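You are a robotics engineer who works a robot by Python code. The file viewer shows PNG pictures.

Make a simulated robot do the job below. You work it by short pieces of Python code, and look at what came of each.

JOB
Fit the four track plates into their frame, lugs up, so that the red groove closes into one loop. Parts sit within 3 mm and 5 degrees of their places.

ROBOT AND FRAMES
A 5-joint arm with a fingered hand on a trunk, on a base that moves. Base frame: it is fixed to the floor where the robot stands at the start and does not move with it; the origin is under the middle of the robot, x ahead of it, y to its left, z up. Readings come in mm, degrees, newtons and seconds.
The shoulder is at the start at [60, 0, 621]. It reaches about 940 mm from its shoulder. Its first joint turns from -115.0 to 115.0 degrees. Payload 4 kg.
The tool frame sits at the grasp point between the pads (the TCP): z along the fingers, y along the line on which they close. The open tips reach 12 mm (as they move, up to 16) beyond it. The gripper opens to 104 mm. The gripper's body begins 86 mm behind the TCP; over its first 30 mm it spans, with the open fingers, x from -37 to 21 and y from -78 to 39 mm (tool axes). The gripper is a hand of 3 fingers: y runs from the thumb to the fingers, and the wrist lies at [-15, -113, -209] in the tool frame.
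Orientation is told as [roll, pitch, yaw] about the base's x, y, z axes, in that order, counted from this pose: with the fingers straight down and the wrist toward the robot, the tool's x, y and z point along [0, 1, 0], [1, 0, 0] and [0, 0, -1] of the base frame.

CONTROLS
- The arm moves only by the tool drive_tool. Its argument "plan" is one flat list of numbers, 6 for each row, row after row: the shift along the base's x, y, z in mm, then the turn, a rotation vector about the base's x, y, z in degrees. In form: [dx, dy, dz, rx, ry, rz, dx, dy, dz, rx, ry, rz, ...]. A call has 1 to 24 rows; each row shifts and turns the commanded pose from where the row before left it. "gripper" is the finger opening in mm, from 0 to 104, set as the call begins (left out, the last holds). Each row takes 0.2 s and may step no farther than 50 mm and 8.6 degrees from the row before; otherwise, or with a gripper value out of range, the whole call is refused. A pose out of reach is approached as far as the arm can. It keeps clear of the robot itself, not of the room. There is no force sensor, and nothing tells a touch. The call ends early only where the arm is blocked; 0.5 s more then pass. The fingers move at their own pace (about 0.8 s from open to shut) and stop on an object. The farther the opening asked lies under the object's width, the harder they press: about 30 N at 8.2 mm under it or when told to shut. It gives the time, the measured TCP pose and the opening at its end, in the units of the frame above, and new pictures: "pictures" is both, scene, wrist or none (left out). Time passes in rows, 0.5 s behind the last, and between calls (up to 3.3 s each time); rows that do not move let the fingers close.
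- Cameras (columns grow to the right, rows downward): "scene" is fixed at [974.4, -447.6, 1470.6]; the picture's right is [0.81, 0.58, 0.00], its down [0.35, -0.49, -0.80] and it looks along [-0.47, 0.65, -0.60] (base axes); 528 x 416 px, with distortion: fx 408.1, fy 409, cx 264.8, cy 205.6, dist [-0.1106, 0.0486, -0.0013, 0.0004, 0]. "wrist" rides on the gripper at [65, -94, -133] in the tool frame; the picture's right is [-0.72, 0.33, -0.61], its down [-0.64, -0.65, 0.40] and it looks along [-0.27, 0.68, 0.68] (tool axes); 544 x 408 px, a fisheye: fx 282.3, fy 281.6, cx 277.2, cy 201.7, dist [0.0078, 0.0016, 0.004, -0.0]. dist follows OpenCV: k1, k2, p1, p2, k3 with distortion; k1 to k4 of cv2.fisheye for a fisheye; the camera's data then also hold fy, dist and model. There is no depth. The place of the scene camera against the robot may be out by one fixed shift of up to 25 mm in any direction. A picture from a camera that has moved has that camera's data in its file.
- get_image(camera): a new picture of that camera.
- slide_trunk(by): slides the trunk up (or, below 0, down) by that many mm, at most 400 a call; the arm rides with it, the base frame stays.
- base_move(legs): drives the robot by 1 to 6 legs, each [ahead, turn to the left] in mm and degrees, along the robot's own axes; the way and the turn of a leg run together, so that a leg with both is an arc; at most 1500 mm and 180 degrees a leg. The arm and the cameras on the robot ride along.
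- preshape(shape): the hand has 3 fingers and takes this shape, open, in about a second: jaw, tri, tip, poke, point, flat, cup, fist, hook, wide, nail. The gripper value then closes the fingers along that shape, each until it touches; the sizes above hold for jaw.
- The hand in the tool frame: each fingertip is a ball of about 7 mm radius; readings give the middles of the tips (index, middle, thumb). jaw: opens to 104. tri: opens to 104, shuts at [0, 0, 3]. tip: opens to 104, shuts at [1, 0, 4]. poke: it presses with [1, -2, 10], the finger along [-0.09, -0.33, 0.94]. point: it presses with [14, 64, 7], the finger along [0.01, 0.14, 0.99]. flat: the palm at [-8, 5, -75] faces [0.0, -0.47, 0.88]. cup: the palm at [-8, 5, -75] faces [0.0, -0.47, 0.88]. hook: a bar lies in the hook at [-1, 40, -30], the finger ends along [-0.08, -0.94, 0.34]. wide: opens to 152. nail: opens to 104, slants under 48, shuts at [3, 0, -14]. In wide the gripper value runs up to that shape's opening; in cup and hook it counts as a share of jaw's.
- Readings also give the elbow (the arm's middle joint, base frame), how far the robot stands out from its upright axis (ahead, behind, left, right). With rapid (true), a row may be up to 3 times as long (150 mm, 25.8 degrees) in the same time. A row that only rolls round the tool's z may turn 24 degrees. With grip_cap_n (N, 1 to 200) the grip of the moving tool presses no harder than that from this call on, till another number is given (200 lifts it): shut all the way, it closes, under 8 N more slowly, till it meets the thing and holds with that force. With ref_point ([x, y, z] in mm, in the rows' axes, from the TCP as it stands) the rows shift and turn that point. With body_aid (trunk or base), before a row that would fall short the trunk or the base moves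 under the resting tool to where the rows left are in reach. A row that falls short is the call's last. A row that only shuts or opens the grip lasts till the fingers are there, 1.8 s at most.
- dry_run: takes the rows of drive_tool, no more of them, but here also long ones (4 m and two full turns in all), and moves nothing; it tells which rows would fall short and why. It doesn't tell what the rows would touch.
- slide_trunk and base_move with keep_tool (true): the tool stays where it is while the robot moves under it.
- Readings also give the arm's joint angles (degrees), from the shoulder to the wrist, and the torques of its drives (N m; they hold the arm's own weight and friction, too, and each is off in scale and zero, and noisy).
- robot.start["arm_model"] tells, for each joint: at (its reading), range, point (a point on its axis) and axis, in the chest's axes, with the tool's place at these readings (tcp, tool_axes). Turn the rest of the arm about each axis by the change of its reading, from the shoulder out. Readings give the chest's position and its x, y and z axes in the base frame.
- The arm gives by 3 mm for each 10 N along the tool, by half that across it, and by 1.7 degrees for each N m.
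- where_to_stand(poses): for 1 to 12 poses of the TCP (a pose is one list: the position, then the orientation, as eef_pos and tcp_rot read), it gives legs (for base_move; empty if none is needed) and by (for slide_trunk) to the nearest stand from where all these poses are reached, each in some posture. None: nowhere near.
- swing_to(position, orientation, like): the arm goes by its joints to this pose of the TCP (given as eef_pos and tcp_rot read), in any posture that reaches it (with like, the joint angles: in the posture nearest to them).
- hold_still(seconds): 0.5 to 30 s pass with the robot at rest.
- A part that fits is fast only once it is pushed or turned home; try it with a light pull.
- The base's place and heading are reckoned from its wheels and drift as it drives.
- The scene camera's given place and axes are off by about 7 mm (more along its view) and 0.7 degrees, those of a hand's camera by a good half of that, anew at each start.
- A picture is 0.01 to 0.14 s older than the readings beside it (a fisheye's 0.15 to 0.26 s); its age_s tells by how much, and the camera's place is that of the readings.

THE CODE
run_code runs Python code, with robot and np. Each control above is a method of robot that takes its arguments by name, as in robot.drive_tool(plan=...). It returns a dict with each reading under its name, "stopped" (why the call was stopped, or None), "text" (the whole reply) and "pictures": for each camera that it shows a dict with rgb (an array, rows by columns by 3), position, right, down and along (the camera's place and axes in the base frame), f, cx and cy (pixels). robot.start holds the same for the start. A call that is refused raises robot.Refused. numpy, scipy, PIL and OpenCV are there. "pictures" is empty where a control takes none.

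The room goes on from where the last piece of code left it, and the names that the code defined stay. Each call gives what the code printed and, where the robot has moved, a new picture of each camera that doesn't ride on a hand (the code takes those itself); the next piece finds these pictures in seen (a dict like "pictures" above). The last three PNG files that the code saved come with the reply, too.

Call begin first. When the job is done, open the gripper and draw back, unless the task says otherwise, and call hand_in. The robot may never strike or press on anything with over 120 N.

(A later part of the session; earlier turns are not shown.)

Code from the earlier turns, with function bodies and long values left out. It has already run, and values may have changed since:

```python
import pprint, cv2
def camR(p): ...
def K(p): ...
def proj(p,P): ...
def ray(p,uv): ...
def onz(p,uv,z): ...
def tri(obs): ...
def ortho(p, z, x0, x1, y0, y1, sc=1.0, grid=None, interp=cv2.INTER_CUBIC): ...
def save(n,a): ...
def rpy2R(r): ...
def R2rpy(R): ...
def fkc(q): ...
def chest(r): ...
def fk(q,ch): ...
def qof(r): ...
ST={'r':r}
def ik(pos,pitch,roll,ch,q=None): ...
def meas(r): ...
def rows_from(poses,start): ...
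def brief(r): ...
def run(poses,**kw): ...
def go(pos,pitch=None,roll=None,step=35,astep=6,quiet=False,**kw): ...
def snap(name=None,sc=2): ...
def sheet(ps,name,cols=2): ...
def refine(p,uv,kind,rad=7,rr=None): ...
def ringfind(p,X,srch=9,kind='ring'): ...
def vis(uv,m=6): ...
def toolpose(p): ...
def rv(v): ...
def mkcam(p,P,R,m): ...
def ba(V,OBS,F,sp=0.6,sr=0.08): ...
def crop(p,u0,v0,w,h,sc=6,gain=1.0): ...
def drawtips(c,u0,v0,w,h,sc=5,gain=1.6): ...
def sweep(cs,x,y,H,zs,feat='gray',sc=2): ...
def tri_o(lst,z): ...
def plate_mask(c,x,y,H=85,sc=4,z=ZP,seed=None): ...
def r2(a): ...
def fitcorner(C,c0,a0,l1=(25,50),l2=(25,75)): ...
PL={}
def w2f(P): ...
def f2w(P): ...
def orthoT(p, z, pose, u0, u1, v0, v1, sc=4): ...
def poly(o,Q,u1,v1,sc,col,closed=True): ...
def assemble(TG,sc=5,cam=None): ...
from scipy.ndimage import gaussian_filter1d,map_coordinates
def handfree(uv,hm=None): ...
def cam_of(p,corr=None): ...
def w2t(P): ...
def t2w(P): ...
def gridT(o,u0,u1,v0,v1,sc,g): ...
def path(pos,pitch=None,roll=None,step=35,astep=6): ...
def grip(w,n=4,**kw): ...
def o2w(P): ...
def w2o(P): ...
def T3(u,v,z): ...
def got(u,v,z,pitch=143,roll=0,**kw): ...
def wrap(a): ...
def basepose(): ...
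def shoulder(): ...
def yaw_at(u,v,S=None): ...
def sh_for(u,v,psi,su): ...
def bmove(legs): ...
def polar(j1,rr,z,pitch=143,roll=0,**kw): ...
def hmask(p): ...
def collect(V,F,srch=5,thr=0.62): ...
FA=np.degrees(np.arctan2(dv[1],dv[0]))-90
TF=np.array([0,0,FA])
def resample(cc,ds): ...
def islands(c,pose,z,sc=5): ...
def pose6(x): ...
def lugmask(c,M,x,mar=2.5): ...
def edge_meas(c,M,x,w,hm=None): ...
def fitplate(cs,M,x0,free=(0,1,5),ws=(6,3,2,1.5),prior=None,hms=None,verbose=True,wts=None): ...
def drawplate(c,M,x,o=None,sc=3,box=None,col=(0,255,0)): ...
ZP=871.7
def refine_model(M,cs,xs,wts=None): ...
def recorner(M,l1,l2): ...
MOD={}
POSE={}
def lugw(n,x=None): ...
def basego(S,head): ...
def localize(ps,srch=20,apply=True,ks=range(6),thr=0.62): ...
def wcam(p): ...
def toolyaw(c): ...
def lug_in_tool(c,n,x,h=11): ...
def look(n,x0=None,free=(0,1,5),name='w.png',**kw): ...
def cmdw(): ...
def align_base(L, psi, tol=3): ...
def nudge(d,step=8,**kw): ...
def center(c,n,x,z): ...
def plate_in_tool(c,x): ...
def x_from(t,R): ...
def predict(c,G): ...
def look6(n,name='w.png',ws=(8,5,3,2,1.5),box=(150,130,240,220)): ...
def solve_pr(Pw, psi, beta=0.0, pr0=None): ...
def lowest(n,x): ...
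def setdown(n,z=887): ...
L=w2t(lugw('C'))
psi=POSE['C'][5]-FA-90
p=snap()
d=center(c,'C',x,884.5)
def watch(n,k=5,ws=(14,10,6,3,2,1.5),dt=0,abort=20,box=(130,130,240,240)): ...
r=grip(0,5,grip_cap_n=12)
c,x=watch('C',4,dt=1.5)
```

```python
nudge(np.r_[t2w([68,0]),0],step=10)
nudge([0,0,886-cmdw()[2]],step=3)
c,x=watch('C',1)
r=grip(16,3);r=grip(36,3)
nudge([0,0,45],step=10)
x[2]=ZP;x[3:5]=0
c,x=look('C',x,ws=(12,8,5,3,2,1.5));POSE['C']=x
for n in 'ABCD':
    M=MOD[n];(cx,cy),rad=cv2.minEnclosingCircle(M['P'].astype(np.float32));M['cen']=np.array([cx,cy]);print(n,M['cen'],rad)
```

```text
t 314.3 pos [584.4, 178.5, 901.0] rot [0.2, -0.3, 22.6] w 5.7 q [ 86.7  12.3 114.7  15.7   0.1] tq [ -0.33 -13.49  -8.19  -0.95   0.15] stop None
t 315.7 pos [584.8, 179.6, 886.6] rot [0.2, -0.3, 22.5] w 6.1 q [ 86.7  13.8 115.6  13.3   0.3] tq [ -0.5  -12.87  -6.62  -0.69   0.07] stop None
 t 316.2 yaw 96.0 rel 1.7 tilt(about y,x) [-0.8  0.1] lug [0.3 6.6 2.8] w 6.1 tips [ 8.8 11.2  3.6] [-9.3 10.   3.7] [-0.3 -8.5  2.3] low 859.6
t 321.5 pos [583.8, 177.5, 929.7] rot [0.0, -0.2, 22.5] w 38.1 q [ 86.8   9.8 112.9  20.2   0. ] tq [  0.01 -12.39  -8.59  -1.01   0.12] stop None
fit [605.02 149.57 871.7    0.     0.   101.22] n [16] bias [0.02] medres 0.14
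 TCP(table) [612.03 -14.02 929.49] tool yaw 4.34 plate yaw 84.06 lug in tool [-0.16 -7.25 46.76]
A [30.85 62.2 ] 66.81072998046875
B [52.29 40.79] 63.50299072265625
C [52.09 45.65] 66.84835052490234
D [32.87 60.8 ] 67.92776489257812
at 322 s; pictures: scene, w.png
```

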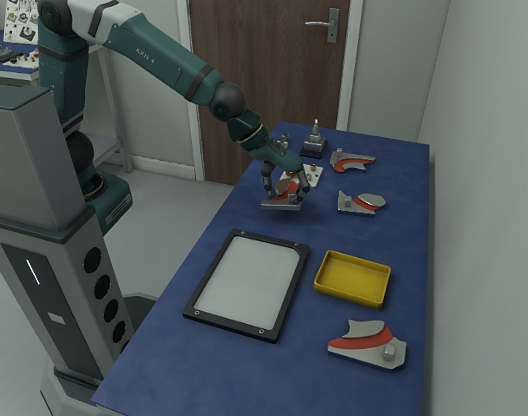

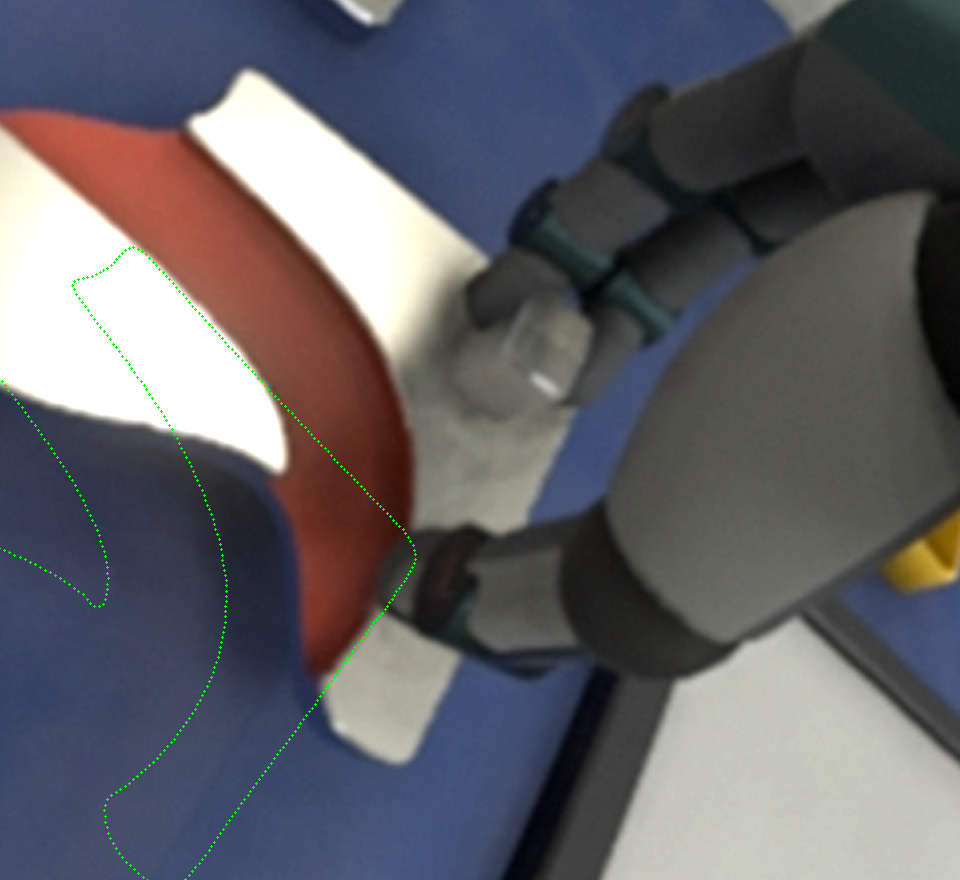

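```python
print(ST['r']['fingertips'])
nudge([0,0,-25],step=6)
c=wcam(snap())
l=c['P']+c['R']@np.array([0,24,2.5]);xx=np.r_[l[:2]-r2(FA+96)@MOD['C']['lug'],l[2]-11,0,0,FA+96];ST['G']=plate_in_tool(c,xx)
c,x=watch('C',1)
nudge([0,0,886-cmdw()[2]],step=4)
c,x=watch('C',1,box=(130,110,240,240))
```

```text
[[9.1, 27.9, 3.6], [-9.5, 25.9, 4.6], [0.9, -26.0, 2.9]]
t 323.5 pos [586.5, 178.7, 906.8] rot [0.0, -0.2, 22.5] w 37.5 q [ 86.8  11.9 114.5  16.4   0. ] tq [  0.36 -12.8   -7.94  -1.02   0.09] stop None
 t 324.6 yaw 97.3 rel 2.9 tilt(about y,x) [-1.2 -7.3] lug [ 0.6 20.6  3.9] w 38.3 tips [ 8.6 25.7  4. ] [-9.1 25.6  3.9] [  0.9 -26.    2.9] low 870.6
t 326.7 pos [584.8, 178.2, 883.9] rot [0.1, -0.2, 22.5] w 37.5 q [ 86.7  13.8 115.7  13.2   0.2] tq [  0.13 -11.76  -6.7   -0.74   0.07] stop None
 t 327.2 yaw 88.1 rel -6.2 tilt(about y,x) [-38.7  51.6] lug [17.7 17.8  6.5] w 36.5 tips [ 8.3 25.4  4.2] [-8.9 26.3  4.6] [  0.9 -26.    2.9] low 814.8
at 327 s; pictures: scene, w.png
```

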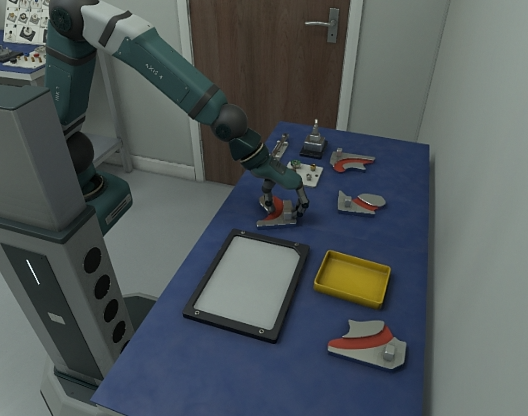

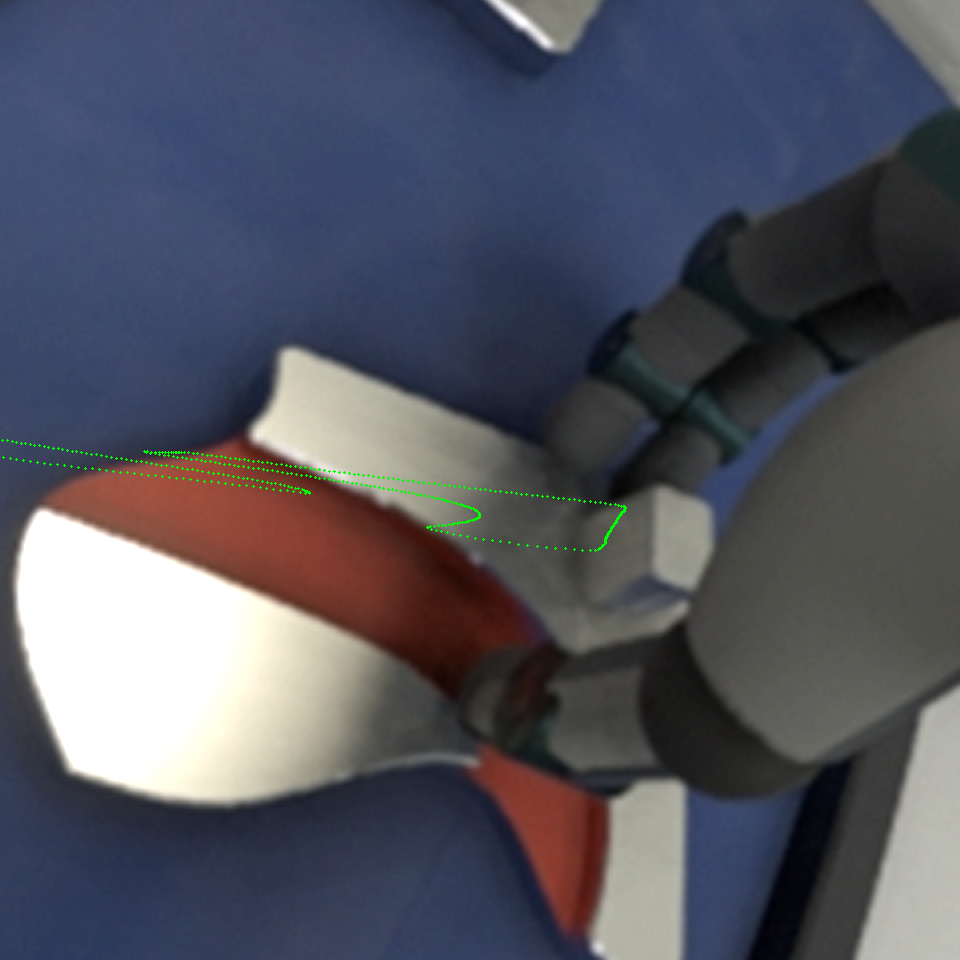

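```python
r=grip(46,3)
nudge([0,0,20],step=5);nudge([0,0,40],step=10)
p=snap();localize([p]);c=wcam(p)
b=(480,720,-120,140)
save('o.png',gridT(orthoT(c,ZP,TF,*b,3),*b,3,20))
```

```text
t 329.4 pos [585.2, 178.9, 907.0] rot [0.1, -0.2, 22.5] w 45.8 q [ 86.7  12.1 114.2  16.5   0.2] tq [  0.06 -11.61  -7.1   -0.72   0.07] stop None
t 330.6 pos [585.5, 180.0, 945.4] rot [0.1, -0.2, 22.5] w 45.8 q [ 86.7   9.  111.1  22.7   0.2] tq [  0.02 -11.78  -7.71  -0.6    0.06] stop None
loc [ 2.09 -0.95 -0.96] shift at marks [-0.17 -0.24] marks [3, 4, 5] res [[-0.0, 0.5], [-0.1, -0.3], [0.1, -0.2]]
at 331 s; pictures: scene, o.png
```

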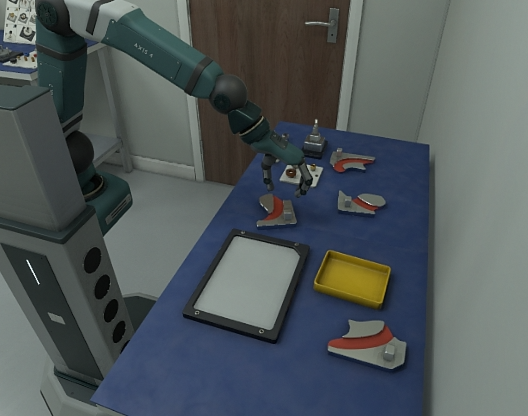

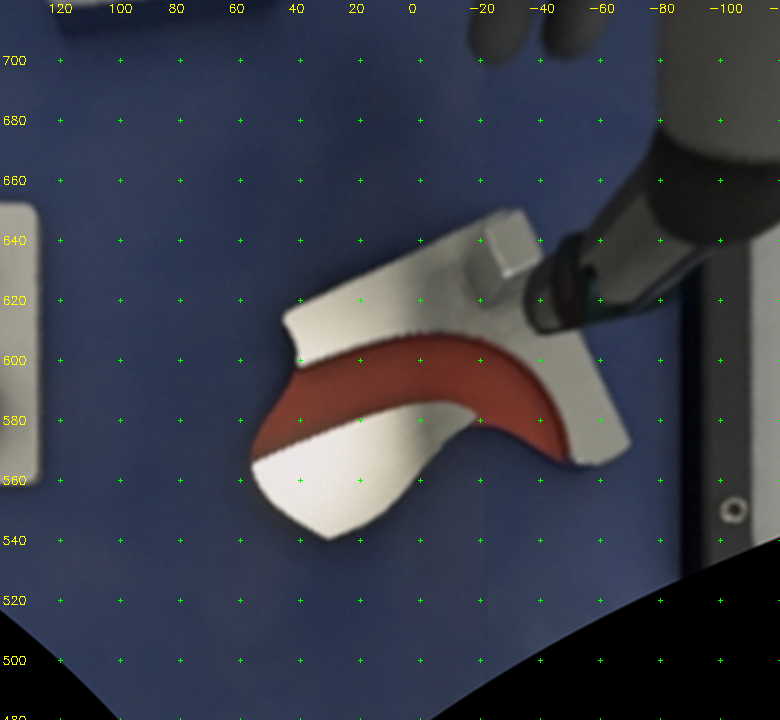

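```python
def locate(c,n,cen_t,z=None,yaws=None,H=130,verbose=True):
    z=ZP if z is None else z;M=MOD[n];sc=1.0
    b=(cen_t[0]-H,cen_t[0]+H,cen_t[1]-H,cen_t[1]+H)
    cc=dict(c);im=c['rgb'].copy();im[hmask(c)>0]=0;cc['rgb']=im
    o=orthoT(cc,z,TF,*b,sc).astype(np.float32);valid=(o.sum(2)>20).astype(np.float32)
    red=((o[...,0]>1.5*o[...,1])&(o[...,0]>60)).astype(np.float32)
    gray=((o[...,0]-o[...,2]>-6)&(o[...,1]>85)&(red==0)).astype(np.float32)
    if 'tpl' not in M:
        cs=PL[n]['cs'][0];x=PL[n]['xs'][0];t=orthoT(cs,ZP,x[[0,1,5]],M['cen'][0]-75,M['cen'][0]+75,M['cen'][1]-75,M['cen'][1]+75,1).astype(np.float32)
        tr=((t[...,0]>1.5*t[...,1])&(t[...,0]>60)).astype(np.float32);tg=np.zeros((150,150),np.float32)
        for k in (0,1):
            Q=M['P'][M['ID']==k];cv2.fillPoly(tg,[np.round(np.c_[M['cen'][1]+75-Q[:,1],M['cen'][0]+75-Q[:,0]]).astype(np.int32)],1)
        tr*=cv2.dilate(tg,np.ones((25,25)));al=np.maximum(tg,tr);ring=cv2.dilate(al,np.ones((9,9)))-al
        M['tpl']=(2*tr-tg-ring,tg-2*tr-ring*0.7)
    best=(-1e9,)
    for a in (np.arange(0,360,3) if yaws is None else yaws):
        W=cv2.getRotationMatrix2D((75,75),float(a),1)
        s_=cv2.matchTemplate(red,cv2.warpAffine(M['tpl'][0],W,(150,150)),cv2.TM_CCORR)+cv2.matchTemplate(gray,cv2.warpAffine(M['tpl'][1],W,(150,150)),cv2.TM_CCORR)
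        j,i=np.unravel_index(s_.argmax(),s_.shape)
        if s_[j,i]>best[0]: best=(s_[j,i],a,b[1]-(j+75),b[3]-(i+75))
    cor=np.array(best[2:])-r2(best[1])@M['cen']
    return fitplate([c],M,np.r_[t2w(cor),z,0,0,best[1]+FA],ws=(5,3,2,1.5),verbose=verbose)
def cen_t(n,x=None):
    x=POSE[n] if x is None else x;return w2t(x[:2]+r2(x[5])@MOD[n]['cen'])
def relook(n,name='w.png',loc=False):
    p=snap()
    if loc: localize([p])
    c=wcam(p);x=locate(c,n,cen_t(n));POSE[n]=x;ST['G']=plate_in_tool(c,x)
    print(' plate yaw %.1f'%(x[5]-FA),'centre',cen_t(n),'lug',w2t(lugw(n)),'tool yaw %.1f'%(toolyaw(c)-FA))
    if name: save(name,drawplate(c,MOD[n],x,sc=2,box=(0,0,544,408)))
    return c,x
TIPM=np.array([0,0,3.3])
def tool_for(Pm,psi,beta,pr0=None):
    ch=chest(ST['r']);P=np.array(Pm,float)+[0,0,3];pr=pr0
    for it in range(2):
        pr=solve_pr(P,psi,beta,pr);q,ok=ik(w2o(P),*pr,ch,qof(ST['r']));R=fk(q,ch)[1]
        P=np.array(Pm)-rv([0,0,ST['corr'][2]])@R@TIPM
    return P,pr,R,q,ok
def gotip(Pm,psi,beta,step=12,**kw):
    P,pr,R,q,ok=tool_for(Pm,psi,beta);assert ok,q
    ST['pr']=pr;return go(w2o(P),*pr,step=step,**kw)
def tipmid(c): return c['P']+c['R']@TIPM
def approach(n,psi,beta=0,h=10.5,zhover=None,off=(0,0)):
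    z=POSE[n][2];l=lugw(n)[:2]+r2(psi+FA)@np.array(off,float)
    gotip(np.r_[l,z+(zhover or 60)],psi,beta,step=25,quiet=True)
    gotip(np.r_[l,z+34],psi,beta,quiet=True)
    c,x=relook(n,None);l2=lugw(n)[:2]+r2(psi+FA)@np.array(off,float)
    assert np.linalg.norm(l2-l)<6,'plate moved'
    d=np.r_[l2,z+h]-tipmid(c);d[2]=h-34;nudge(d,quiet=True)
    c,x=look(n,x);ST['G']=plate_in_tool(c,x);print(' tips-lug (table)',np.r_[w2t(tipmid(c)-lugw(n,x)),tipmid(c)[2]-z]);POSE[n]=x
    return c,x
def turn_path(n,psi0,dyaw,cen1,beta,h=10.5,dstep=4):
    x=POSE[n];c0=cen_t(n);y0=x[5]-FA;M=MOD[n];N=int(max(np.ceil(abs(dyaw)/dstep),np.ceil(np.linalg.norm(np.array(cen1)-c0)/8),1));out=[];pr=ST['pr']
    for k in range(1,N+1):
        a=k/N;l=c0+(np.array(cen1)-c0)*a+r2(y0+dyaw*a)@(M['lug']-M['cen'])
        P,pr,R,q,ok=tool_for(T3(l[0],l[1],x[2]+h),psi0+dyaw*a,beta,pr);assert ok,q
        out.append((w2o(P),R))
    return out,pr
r=robot.preshape(shape='tip');ST['r']=r;r=grip(36,4)
c,x=relook('C')
L=w2t(lugw('C'));print('az',yaw_at(*L))
for psi in (-45,-30,25,45,60):
    for beta in (0,10,15):
        P,pr,R,q,ok=tool_for(T3(*L,882),psi,beta);print(psi,beta,np.round(pr,1),q,ok,'side tilt %.0f'%np.degrees(np.arcsin(R[2,0])))
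```

```text
fit [633.05 161.06 871.7    0.     0.   132.2 ] n [448] bias [0.03] medres 0.17
 plate yaw 115.0 centre [588.99  -5.01] lug [626.86 -23.85] tool yaw 4.4
az 3.2773579163106246
-45 0 [120.6  63.5] [ 90.6   14.31 134.31 -27.98  63.49] True side tilt 50
-45 10 [136.2  61.8] [ 90.59  12.65 124.75  -1.17  61.81] True side tilt 38
-45 15 [144.6  59.9] [ 90.57  14.08 118.07  12.49  59.86] True side tilt 30
-30 0 [135.3  40.3] [ 90.13  12.84 122.88  -0.37  40.28] True side tilt 27
-30 10 [147.3  39.6] [ 90.1   15.76 113.12  18.4   39.58] True side tilt 20
-30 15 [153.4  38.7] [ 90.07  18.19 107.54  27.64  38.72] True side tilt 16
25 0 [140.2 -25.2] [ 86.12  14.84 114.82  10.55 -25.22] True side tilt -16
25 10 [150.9 -24.9] [ 86.15  19.13 105.07  26.71 -24.85] True side tilt -12
25 15 [156.3 -24.4] [ 86.18  21.89  99.8   34.62 -24.39] True side tilt -10
45 0 [130.1 -50.6] [ 84.32  12.47 123.83  -6.18 -50.58] True side tilt -36
45 10 [143.3 -49.6] [ 84.38  15.59 113.06  14.67 -49.63] True side tilt -27
45 15 [150.2 -48.5] [ 84.46  18.38 106.74  25.06 -48.47] True side tilt -22
60 0 [104.5 -78.8] [ 82.79  19.33 138.62 -53.47 -78.77] True side tilt -72
60 10 [124.3 -75.4] [ 82.93  12.51 129.58 -17.75 -75.43] True side tilt -53
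60 15 [135.7 -72.1] [ 83.09  13.08 121.31   1.31 -72.05] True side tilt -42
at 335 s; pictures: scene, w.png
```

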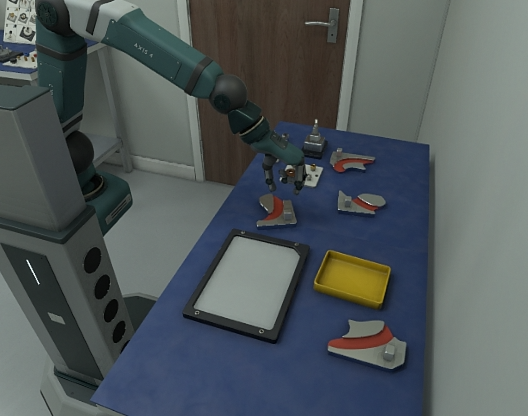

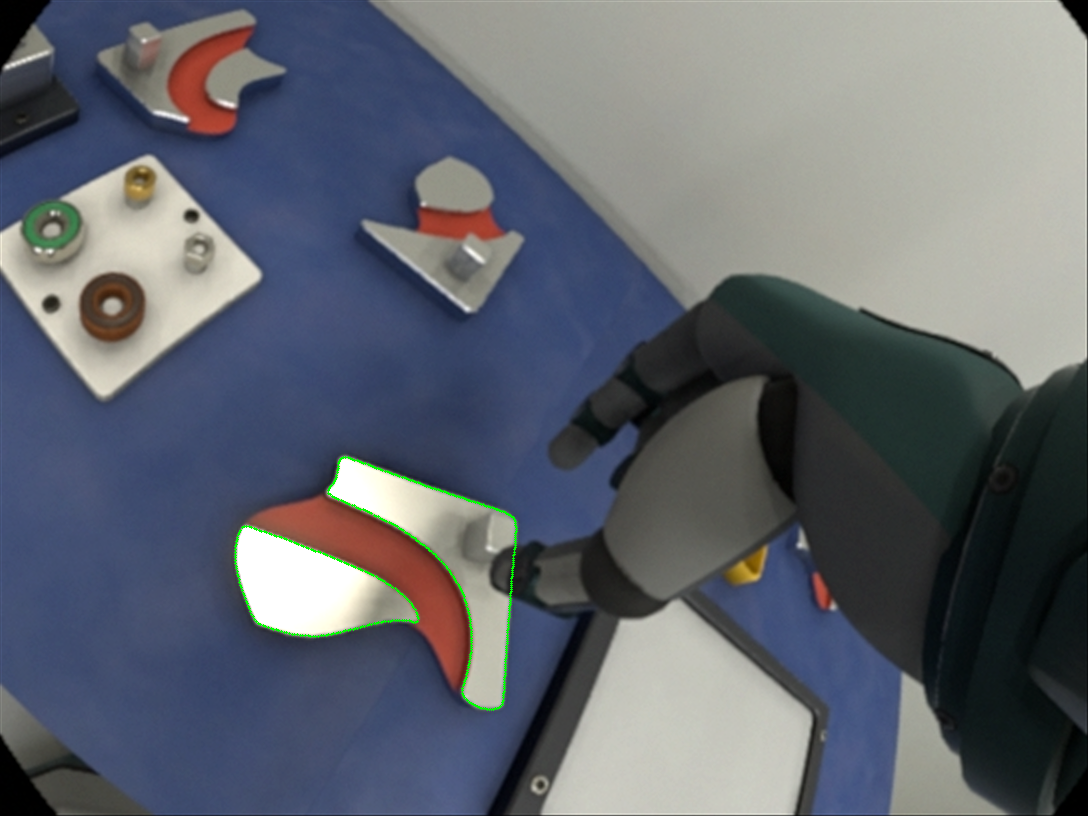

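```python
r=grip(28,3)
c,x=approach('C',25,12,h=12.5)
r=grip(20,2);r=grip(0,5,grip_cap_n=9);c,x=watch('C',1)
POSE['C'][[0,1,5]]=x[[0,1,5]]
ps,pr=turn_path('C',25,30,(590,15),12,12.5);r=run(ps);ST['pr']=pr;brief(r)
c=wcam(snap());x=locate(c,'C',(590,15));ST['G']=plate_in_tool(c,x);c,x=watch('C',1)
```

```text
fit [633.19 160.79 871.7    0.     0.   132.23] n [457] bias [0.11] medres 0.29
 plate yaw 115.1 centre [589.02  -5.35] lug [626.91 -24.16] tool yaw 25.1
fit [632.55 160.51 871.7    0.     0.   132.1 ] n [437] bias [0.2] medres 0.40
 TCP(table) [626.82 -23.32 886.66] tool yaw 24.95 plate yaw 114.94 lug in tool [ 0.26 -0.06  4.08]
 tips-lug (table) [ 0.25  0.   11.79]
 t 343.9 yaw 113.5 rel -1.4 tilt(about y,x) [-1.3 -0.8] lug [-0.2 -2.1  5.1] w 23.1 tips [ 0.2 16.9  3.9] [ -9.2  -2.8 -59.5] [ -0.2 -17.3   2.3] low 856.9
t 345.9 pos [589.6, 216.3, 886.1] rot [-32.2, 11.8, 73.0] w 23.3 q [ 79.5  16.2 113.   12.5 -57.2] tq [ -0.74 -12.78  -6.76  -0.44   0.1 ] stop None
fit [623.7  208.93 871.7    0.     0.   151.8 ] n [421] bias [0.47] medres 0.30
 t 346.9 yaw 134.7 rel -10.3 tilt(about y,x) [0.3 0.9] lug [-0.9 -2.9  5.1] w 23.3 tips [ 0.2 17.4  3. ] [ -9.2  -2.8 -59.5] [  0.2 -18.    2.2] low 859.1
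at 347 s; pictures: scene, w.png
```

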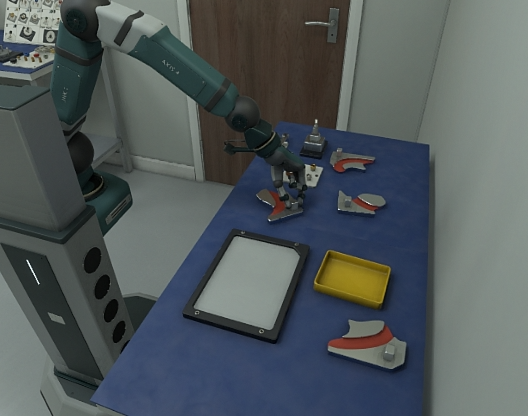

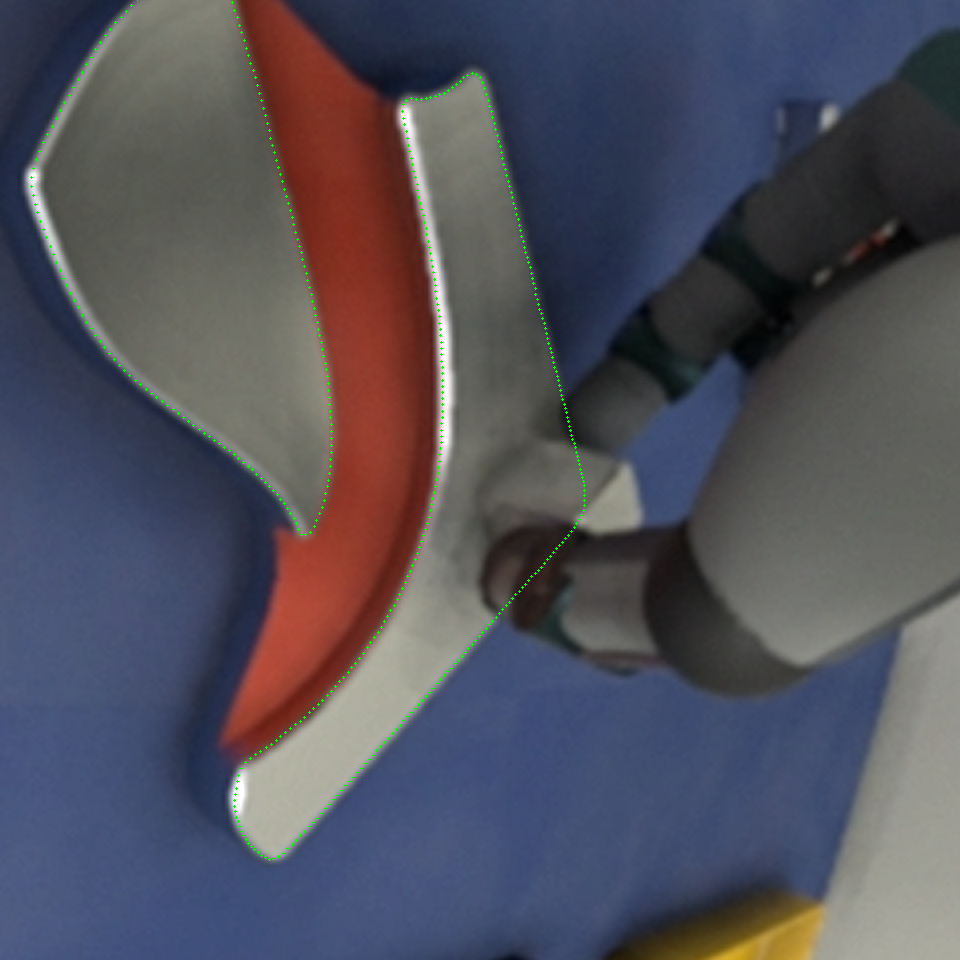

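```python
def release(w=30,up=30):
    grip(w,4);nudge([0,0,up],step=8,quiet=True)
def face_near(n,target):
    y=POSE[n][5]-FA;return target+((y-target+45)%90-45)
def pivot(n,psi0,dyaw,cen1,beta=6,h=13.5,cap=10):
    grip(30,2)
    c,x=approach(n,psi0,beta,h=h,zhover=45)
    grip(21,2);r=grip(0,5,grip_cap_n=cap);c,x=watch(n,1)
    assert r['grip_width']<19,'not closed on lug'
    POSE[n][[0,1,5]]=x[[0,1,5]]
    ps,pr=turn_path(n,psi0,dyaw,cen1,beta,h);r=run(ps);ST['pr']=pr;brief(r)
    c=wcam(snap());x=locate(c,n,cen1,verbose=False);ST['G']=plate_in_tool(c,x);c,x=watch(n,1);POSE[n][[0,1,5]]=x[[0,1,5]]
    release()
    return relook(n)
POSE['C'][[0,1,5]]=x[[0,1,5]]
release();c,x=relook('C',None)
psi=face_near('C',45);print(psi,yaw_at(*w2t(lugw('C'))))
c,x=pivot('C',psi,60-psi,(590,20))
```

```text
fit [623.18 209.17 871.7    0.     0.   151.97] n [468] bias [0.41] medres 0.19
 plate yaw 134.8 centre [588.05  20.77] lug [630.07  15.86] tool yaw 55.0
44.81320230657283 7.400108850993265
fit [622.99 209.01 871.7    0.     0.   152.  ] n [467] bias [0.43] medres 0.17
 plate yaw 134.8 centre [587.82  20.64] lug [629.84  15.75] tool yaw 45.1
fit [623.22 208.48 871.7    0.     0.   151.72] n [423] bias [0.34] medres 0.23
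 TCP(table) [629.85  15.82 887.29] tool yaw 44.60 plate yaw 134.56 lug in tool [1.69 0.15 4.29]
 tips-lug (table) [ 0.76 -0.75 12.65]
 t 358.0 yaw 134.9 rel 0.3 tilt(about y,x) [-0.  -0.2] lug [1.7 0.8 5.3] w 10.4 tips [ 0.9 11.9  3.8] [ -8.   -3.  -58.4] [  0.1 -13.6   2.6] low 858.8
t 359.2 pos [586.7, 225.2, 888.4] rot [-46.9, 5.7, 78.1] w 10.3 q [ 78.1  13.4 124.8 -11.2 -65.5] tq [ -0.46 -11.85  -6.3   -0.79   0.01] stop None
 t 360.2 yaw 144.4 rel -5.6 tilt(about y,x) [ 0.3 -0.1] lug [2.3 0.  2.7] w 10.3 tips [ 1.  12.5  4.3] [ -8.   -3.  -58.4] [  1.2 -13.4   3. ] low 861.5
fit [618.76 226.14 871.7    0.     0.   161.26] n [468] bias [0.59] medres 0.12
 plate yaw 144.1 centre [588.97  27.08] lug [631.23  29.02] tool yaw 60.0
at 364 s; pictures: scene, w.png
```

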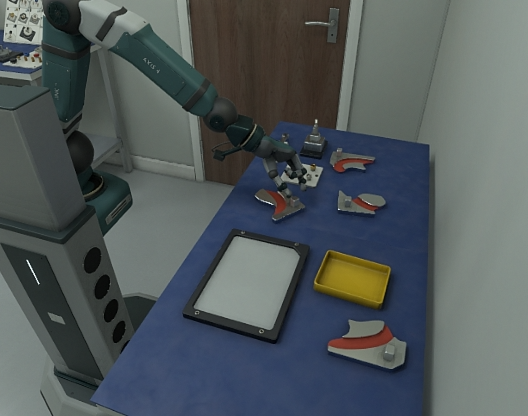

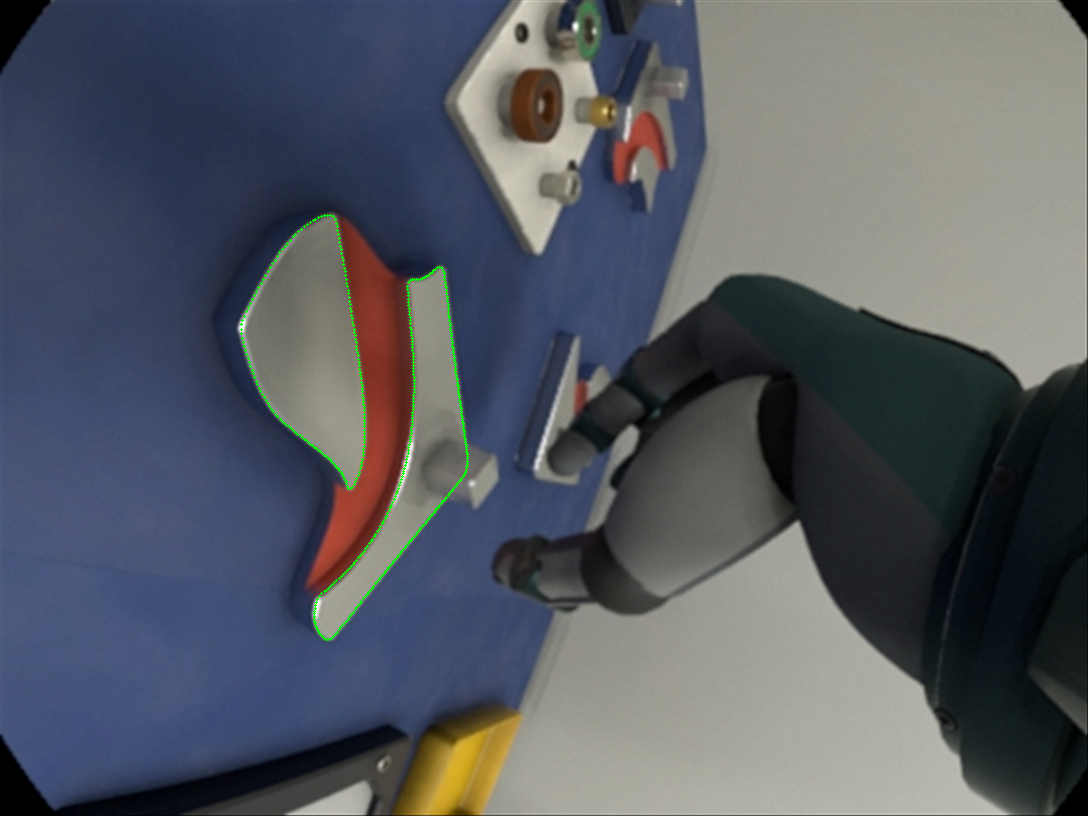

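```python
nudge([0,0,20],quiet=True)
psi=face_near('C',-36);print(psi,yaw_at(*w2t(lugw('C'))))
c,x=pivot('C',psi+3,90,(590,15))
```

```text
-35.90022183680685 8.742221492258949
fit [618.19 225.72 871.7    0.     0.   161.27] n [326] bias [0.06] medres 0.15
 plate yaw 144.1 centre [588.31  26.83] lug [630.56  28.77] tool yaw -32.7
fit [617.37 225.72 871.7    0.     0.   161.2 ] n [302] bias [0.04] medres 0.14
 TCP(table) [628.21  26.99 886.49] tool yaw -32.93 plate yaw 144.04 lug in tool [0.17 0.59 4.55]
 tips-lug (table) [-0.85 -0.42 12.02]
 t 375.9 yaw 144.0 rel -3.1 tilt(about y,x) [0.1 0.1] lug [0.5 0.4 3.9] w 12.9 tips [0.6 9.8 3.5] [ -8.   -1.1 -58.7] [  0.8 -13.3   1. ] low 860.8
t 381.0 pos [535.5, 241.0, 886.6] rot [-34.4, 5.7, 75.2] w 12.0 q [ 74.3   9.7 124.5   1.5 -53.6] tq [ -0.41 -10.97  -6.65  -0.57   0.05] stop None
 t 382.0 yaw -134.2 rel -11.3 tilt(about y,x) [-0.5  0.1] lug [0.6 1.1 4.6] w 12.0 tips [ 0.5 11.6  4. ] [ -8.   -1.1 -58.7] [ -0.6 -12.9   2. ] low 858.6
fit [534.46 256.95 871.7    0.     0.   242.54] n [423] bias [-0.07] medres 0.23
 plate yaw 225.4 centre [582.38  18.68] lug [586.87  60.74] tool yaw 57.2
at 386 s; pictures: scene, w.png
```

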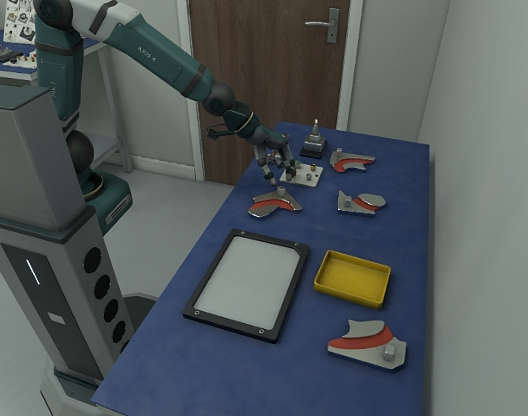

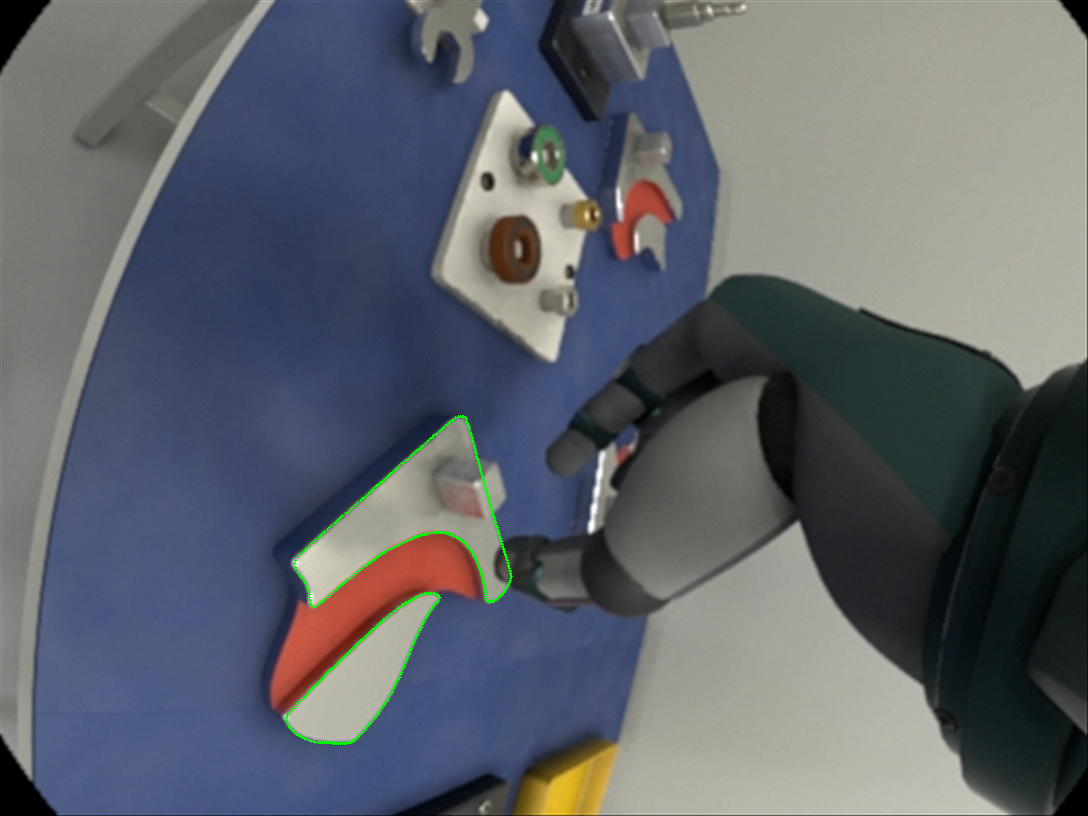

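```python
nudge([0,0,30],quiet=True)
L=w2t(lugw('C'));ST['pr']=(143,0);got(L[0],L[1]-40,965)
bmove([[150,0]])
got(L[0],L[1],960);c,x=relook('C',None,loc=True)
psi=face_near('C',-45);print(psi,yaw_at(*w2t(lugw('C'))))
c,x=pivot('C',psi+2,50,(590,5))
```

```text
t 389.7 pos [546.1, 205.0, 963.4] rot [0.3, -0.2, 26.7] w 31.5 q [ 82.4   4.2 113.9  24.7   0.5] tq [ 0.52 -9.93 -7.75 -0.61  0.01] stop None
base [[150, 0]] -> [85.64 18.25 91.47] stop None
t 392.5 pos [535.2, 241.0, 961.4] rot [-0.1, 0.0, 14.7] w 31.5 q [ 95.1   3.7 114.8  24.5  -0.1] tq [  0.45 -10.48  -7.59  -0.74   0.01] stop None
loc [ 0.47  2.73 -1.11] shift at marks [-0.74  2.33] marks [4, 5] res [[0.1, 0.0], [-0.1, -0.0]]
fit [534.82 256.72 871.7    0.     0.   242.36] n [450] bias [0.12] medres 0.17
 plate yaw 225.2 centre [582.45  18.36] lug [587.07  60.41] tool yaw -3.6
-44.79694046897282 -4.222956603694614
fit [534.04 257.16 871.7    0.     0.   242.09] n [176] bias [0.05] medres 0.19
 plate yaw 224.9 centre [581.49  19.04] lug [586.32  61.06] tool yaw -42.7
fit [535.08 257.3  871.7    0.     0.   242.15] n [137] bias [0.18] medres 0.22
 TCP(table) [585.87  60.05 888.71] tool yaw -42.69 plate yaw 224.99 lug in tool [-1.37  1.17  5.98]
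 tips-lug (table) [-0.67  0.52 14.12]
 t 401.3 yaw -134.5 rel -1.8 tilt(about y,x) [-0.1 -0.8] lug [-1.6  0.2  6.5] w 18.6 tips [ 1.  11.9  2.5] [ -8.9  -2.6 -59.2] [  1.1 -13.3   1.7] low 859.3
t 404.3 pos [520.7, 207.3, 888.7] rot [-8.7, 6.0, 25.4] w 17.8 q [ 97.4   8.4 120.3  19.4 -16.5] tq [ -0.46 -10.27  -7.09  -0.51   0.01] stop None
 t 405.3 yaw -94.5 rel -11.5 tilt(about y,x) [-0.2  0.2] lug [0.8 0.8 6.8] w 17.8 tips [ 1.4 12.7  3.5] [ -8.9  -2.6 -59.2] [  1.1 -13.3   1.7] low 859.1
fit [501.47 214.02 871.7    0.     0.   282.91] n [266] bias [0.19] medres 0.21
 plate yaw 265.7 centre [583.95   1.2 ] lug [560.13  36.16] tool yaw 7.1
at 409 s; pictures: scene, w.png
```

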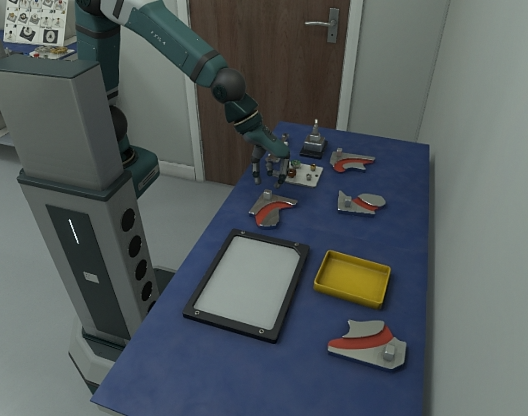

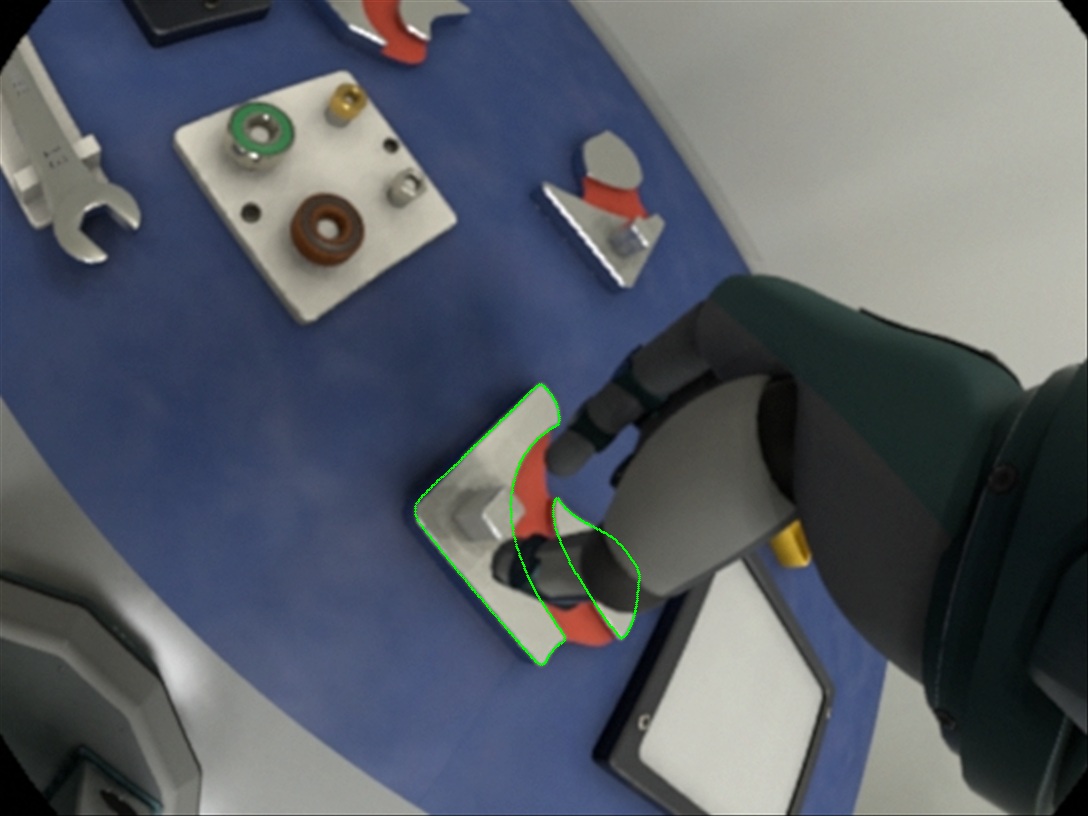

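```python
psi=face_near('C',0);print(psi,yaw_at(*w2t(lugw('C'))))
grip(32,2)
c,x=approach('C',psi,0,h=11,zhover=45)
grip(21,2);r=grip(0,5,grip_cap_n=18);c,x=watch('C',2)
for dz in (8,8,8):
    nudge([0,0,dz],step=4,quiet=True);c,x=watch('C',1,box=(170,130,240,240))
```

```text
-4.250355956097792 -7.35943765067888
fit [501.82 214.23 871.7    0.     0.   282.65] n [224] bias [0.35] medres 0.15
 plate yaw 265.5 centre [584.1    1.11] lug [560.43  36.17] tool yaw -4.0
fit [501.3  214.11 871.7    0.     0.   282.63] n [189] bias [0.39] medres 0.11
 TCP(table) [559.94  36.47 885.98] tool yaw -3.96 plate yaw 265.46 lug in tool [-0.14 -0.04  3.29]
 tips-lug (table) [ 0.05  0.14 10.98]
 t 416.2 yaw -69.5 rel 24.5 tilt(about y,x) [13.6 25.1] lug [ 39.1 -54.3 -91.1] w 9.6 tips [ 3.1 10.5  3.9] [ -9.4  -2.6 -59.2] [ -3.1 -14.    2.2] low 905.8
large twist
 t 417.5 yaw -65.8 rel 28.2 tilt(about y,x) [24.7 22.2] lug [  52.4  -68.9 -118.5] w 11.0 tips [ 1.6 11.3  4.3] [ -8.9  -3.  -59.3] [  7.3 -12.8   2. ] low 934.1
large twist
 t 418.9 yaw -58.8 rel 35.2 tilt(about y,x) [26.5 21.6] lug [  53.8  -66.7 -117.6] w 10.9 tips [ 1.6 11.3  4.3] [ -8.9  -3.  -59.3] [  3.8 -12.5   3.1] low 941.9
large twist
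 t 420.3 yaw -64.5 rel 29.5 tilt(about y,x) [32.  18.2] lug [ 33.4 -72.7 -98.6] w 11.0 tips [ 3.3 12.4  4.2] [ -8.9  -3.  -59.3] [  0.5 -13.4   2. ] low 928.7
large twist
at 420 s; pictures: scene, w.png
```

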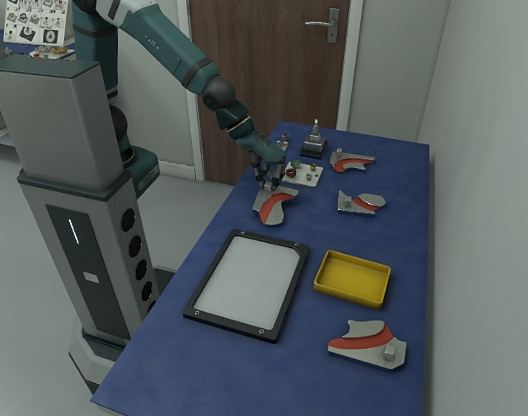

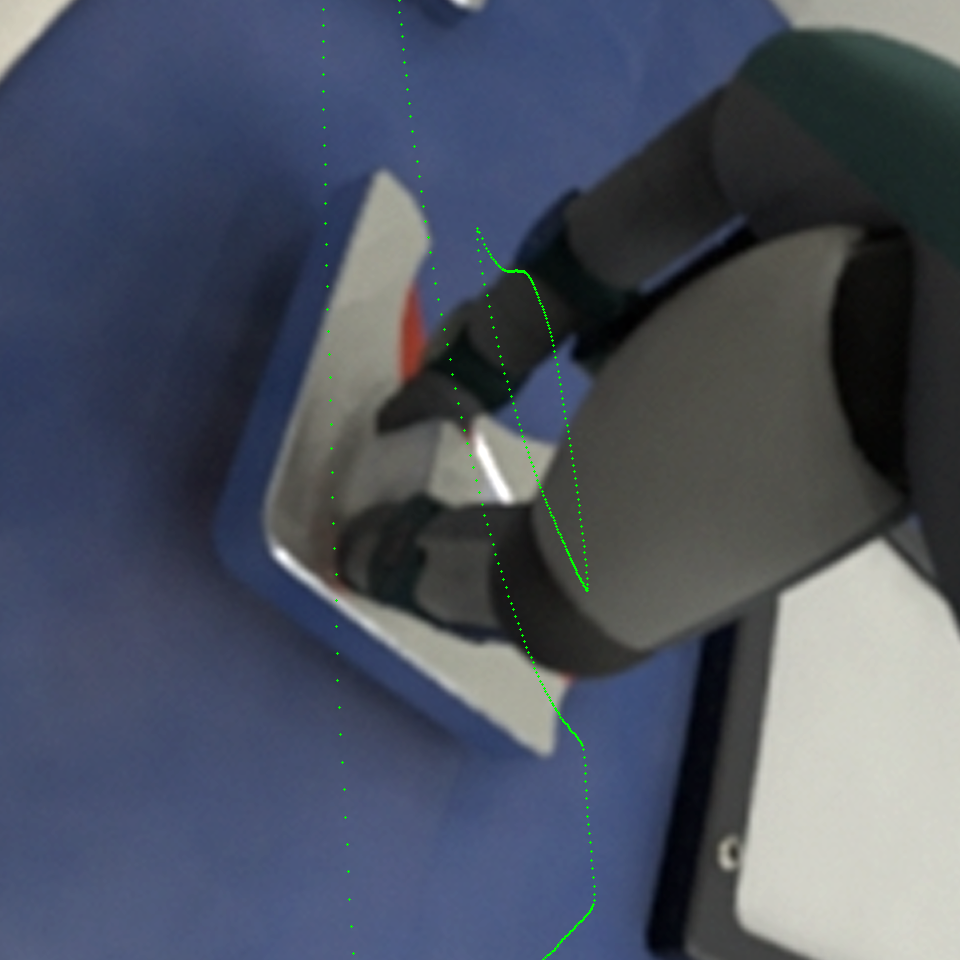

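```python
nudge([0,0,-24],step=6,quiet=True)
grip(0,1,grip_cap_n=10)
release(32,35)
L=w2t(lugw('C'));ST['pr']=(143,0);got(L[0]+30,L[1]-60,950)
c,x=relook('C',loc=True)
```

```text
t 426.3 pos [567.4, 160.5, 950.8] rot [0.0, -0.1, 5.0] w 31.9 q [104.7   6.8 113.   23.1   0. ] tq [  0.6  -11.15  -7.33  -0.73   0.03] stop None
loc [ 0.7   3.82 -1.14] shift at marks [0.36 0.77] marks [3, 4] res [[0.0, 0.5], [-0.0, -0.5]]
fit [502.9  218.2  871.7    0.     0.   274.06] n [469] bias [-0.02] medres 0.18
 plate yaw 256.9 centre [577.55  -0.97] lug [559.39  37.23] tool yaw -13.4
at 427 s; pictures: scene, w.png
```

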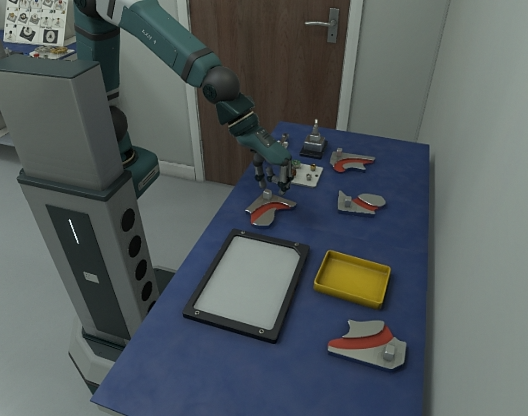

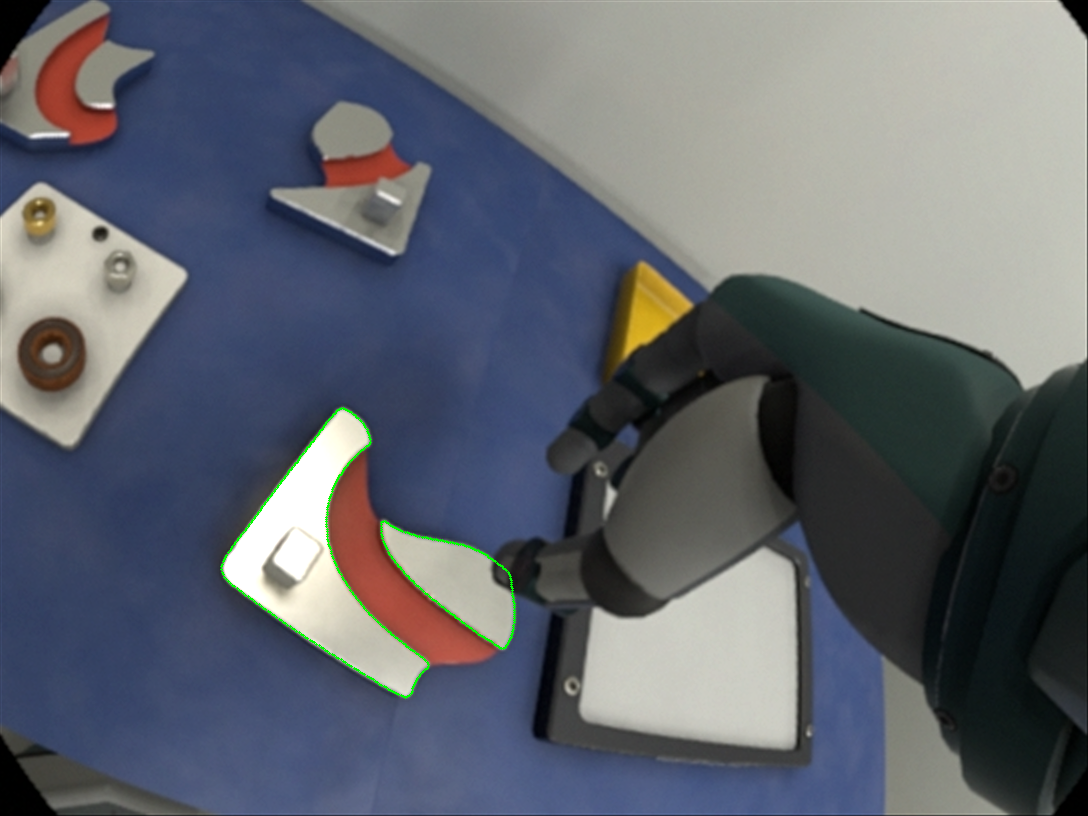

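```python
def outline(n):
    M=MOD[n];m=np.zeros((600,600),np.uint8)
    cs=PL[n]['cs'][0];x=PL[n]['xs'][0]
    t=orthoT(cs,ZP-4,x[[0,1,5]],-10,140,-10,140,4).astype(np.float32)
    red=((t[...,0]>1.4*t[...,1])&(t[...,0]>55)).astype(np.uint8)
    for k in (0,1):
        Q=M['P'][M['ID']==k];cv2.fillPoly(m,[np.round(np.c_[(140-Q[:,1])*4,(140-Q[:,0])*4]).astype(np.int32)],1)
    red&=cv2.dilate(m,np.ones((80,80),np.uint8))
    al=cv2.morphologyEx(m|red,cv2.MORPH_CLOSE,np.ones((15,15),np.uint8))
    cc=max(cv2.findContours(al,cv2.RETR_EXTERNAL,cv2.CHAIN_APPROX_NONE)[0],key=len)[:,0].astype(float)
    cc=resample(gaussian_filter1d(cc,2,axis=0,mode='wrap'),4);M['out']=np.c_[140-cc[:,1]/4,140-cc[:,0]/4]
    w=m*11.7+(al&~m.astype(bool))*7.7;J,I=np.mgrid[:600,:600];vol=w.sum()/16;lv=14*16*21
    com=np.array([140-(w*J).sum()/w.sum()/4,140-(w*I).sum()/w.sum()/4]);M['com']=(com*vol+M['lug']*lv)/(vol+lv)
    print(n,'com',M['com'],'vol',vol+lv)
for n in 'ABCD': outline(n)
hu,hv=75,105.3
TG={'A':(hu,hv,180),'C':(-hu,hv,270),'D':(-hu,-hv,0),'B':(hu,-hv,90)}
o=np.full((950,1250,3),255,np.uint8)
for n,col in zip('ABCD',[(255,0,0),(0,160,0),(0,0,255),(0,0,0)]):
    t=np.array(TG[n]);M=MOD[n]
    poly(o,M['out']@r2(t[2]).T+t[:2],95,125,5,(255,180,180))
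    for k in (0,1): poly(o,M['P'][M['ID']==k]@r2(t[2]).T+t[:2],95,125,5,col)
    for key in ('com','lug'):
        q=r2(t[2])@M[key]+t[:2];cv2.circle(o,(int((125-q[1])*5),int((95-q[0])*5)),6,col,-1 if key=='com' else 1);print(n,key,q)
o=gridT(o,-95,95,-125,125,5,10);o[(o==[255,255,0]).all(2)]=0
save('a.png',o)
```

```text
A com [36.07 54.89] vol 90073.65625
B com [50.47 37.37] vol 81509.17500000002
C com [49.12 37.77] vol 85141.425
D com [35.65 49.3 ] vol 89394.56250000001
A com [38.93 50.41]
A lug [53.3 77.5]
B com [ 37.63 -54.83]
B lug [ 53.  -83.7]
C com [-37.23  56.18]
C lug [-55.7  86.3]
D com [-39.35 -56.  ]
D lug [-54.3 -85.4]
at 427 s; pictures: a.png
```

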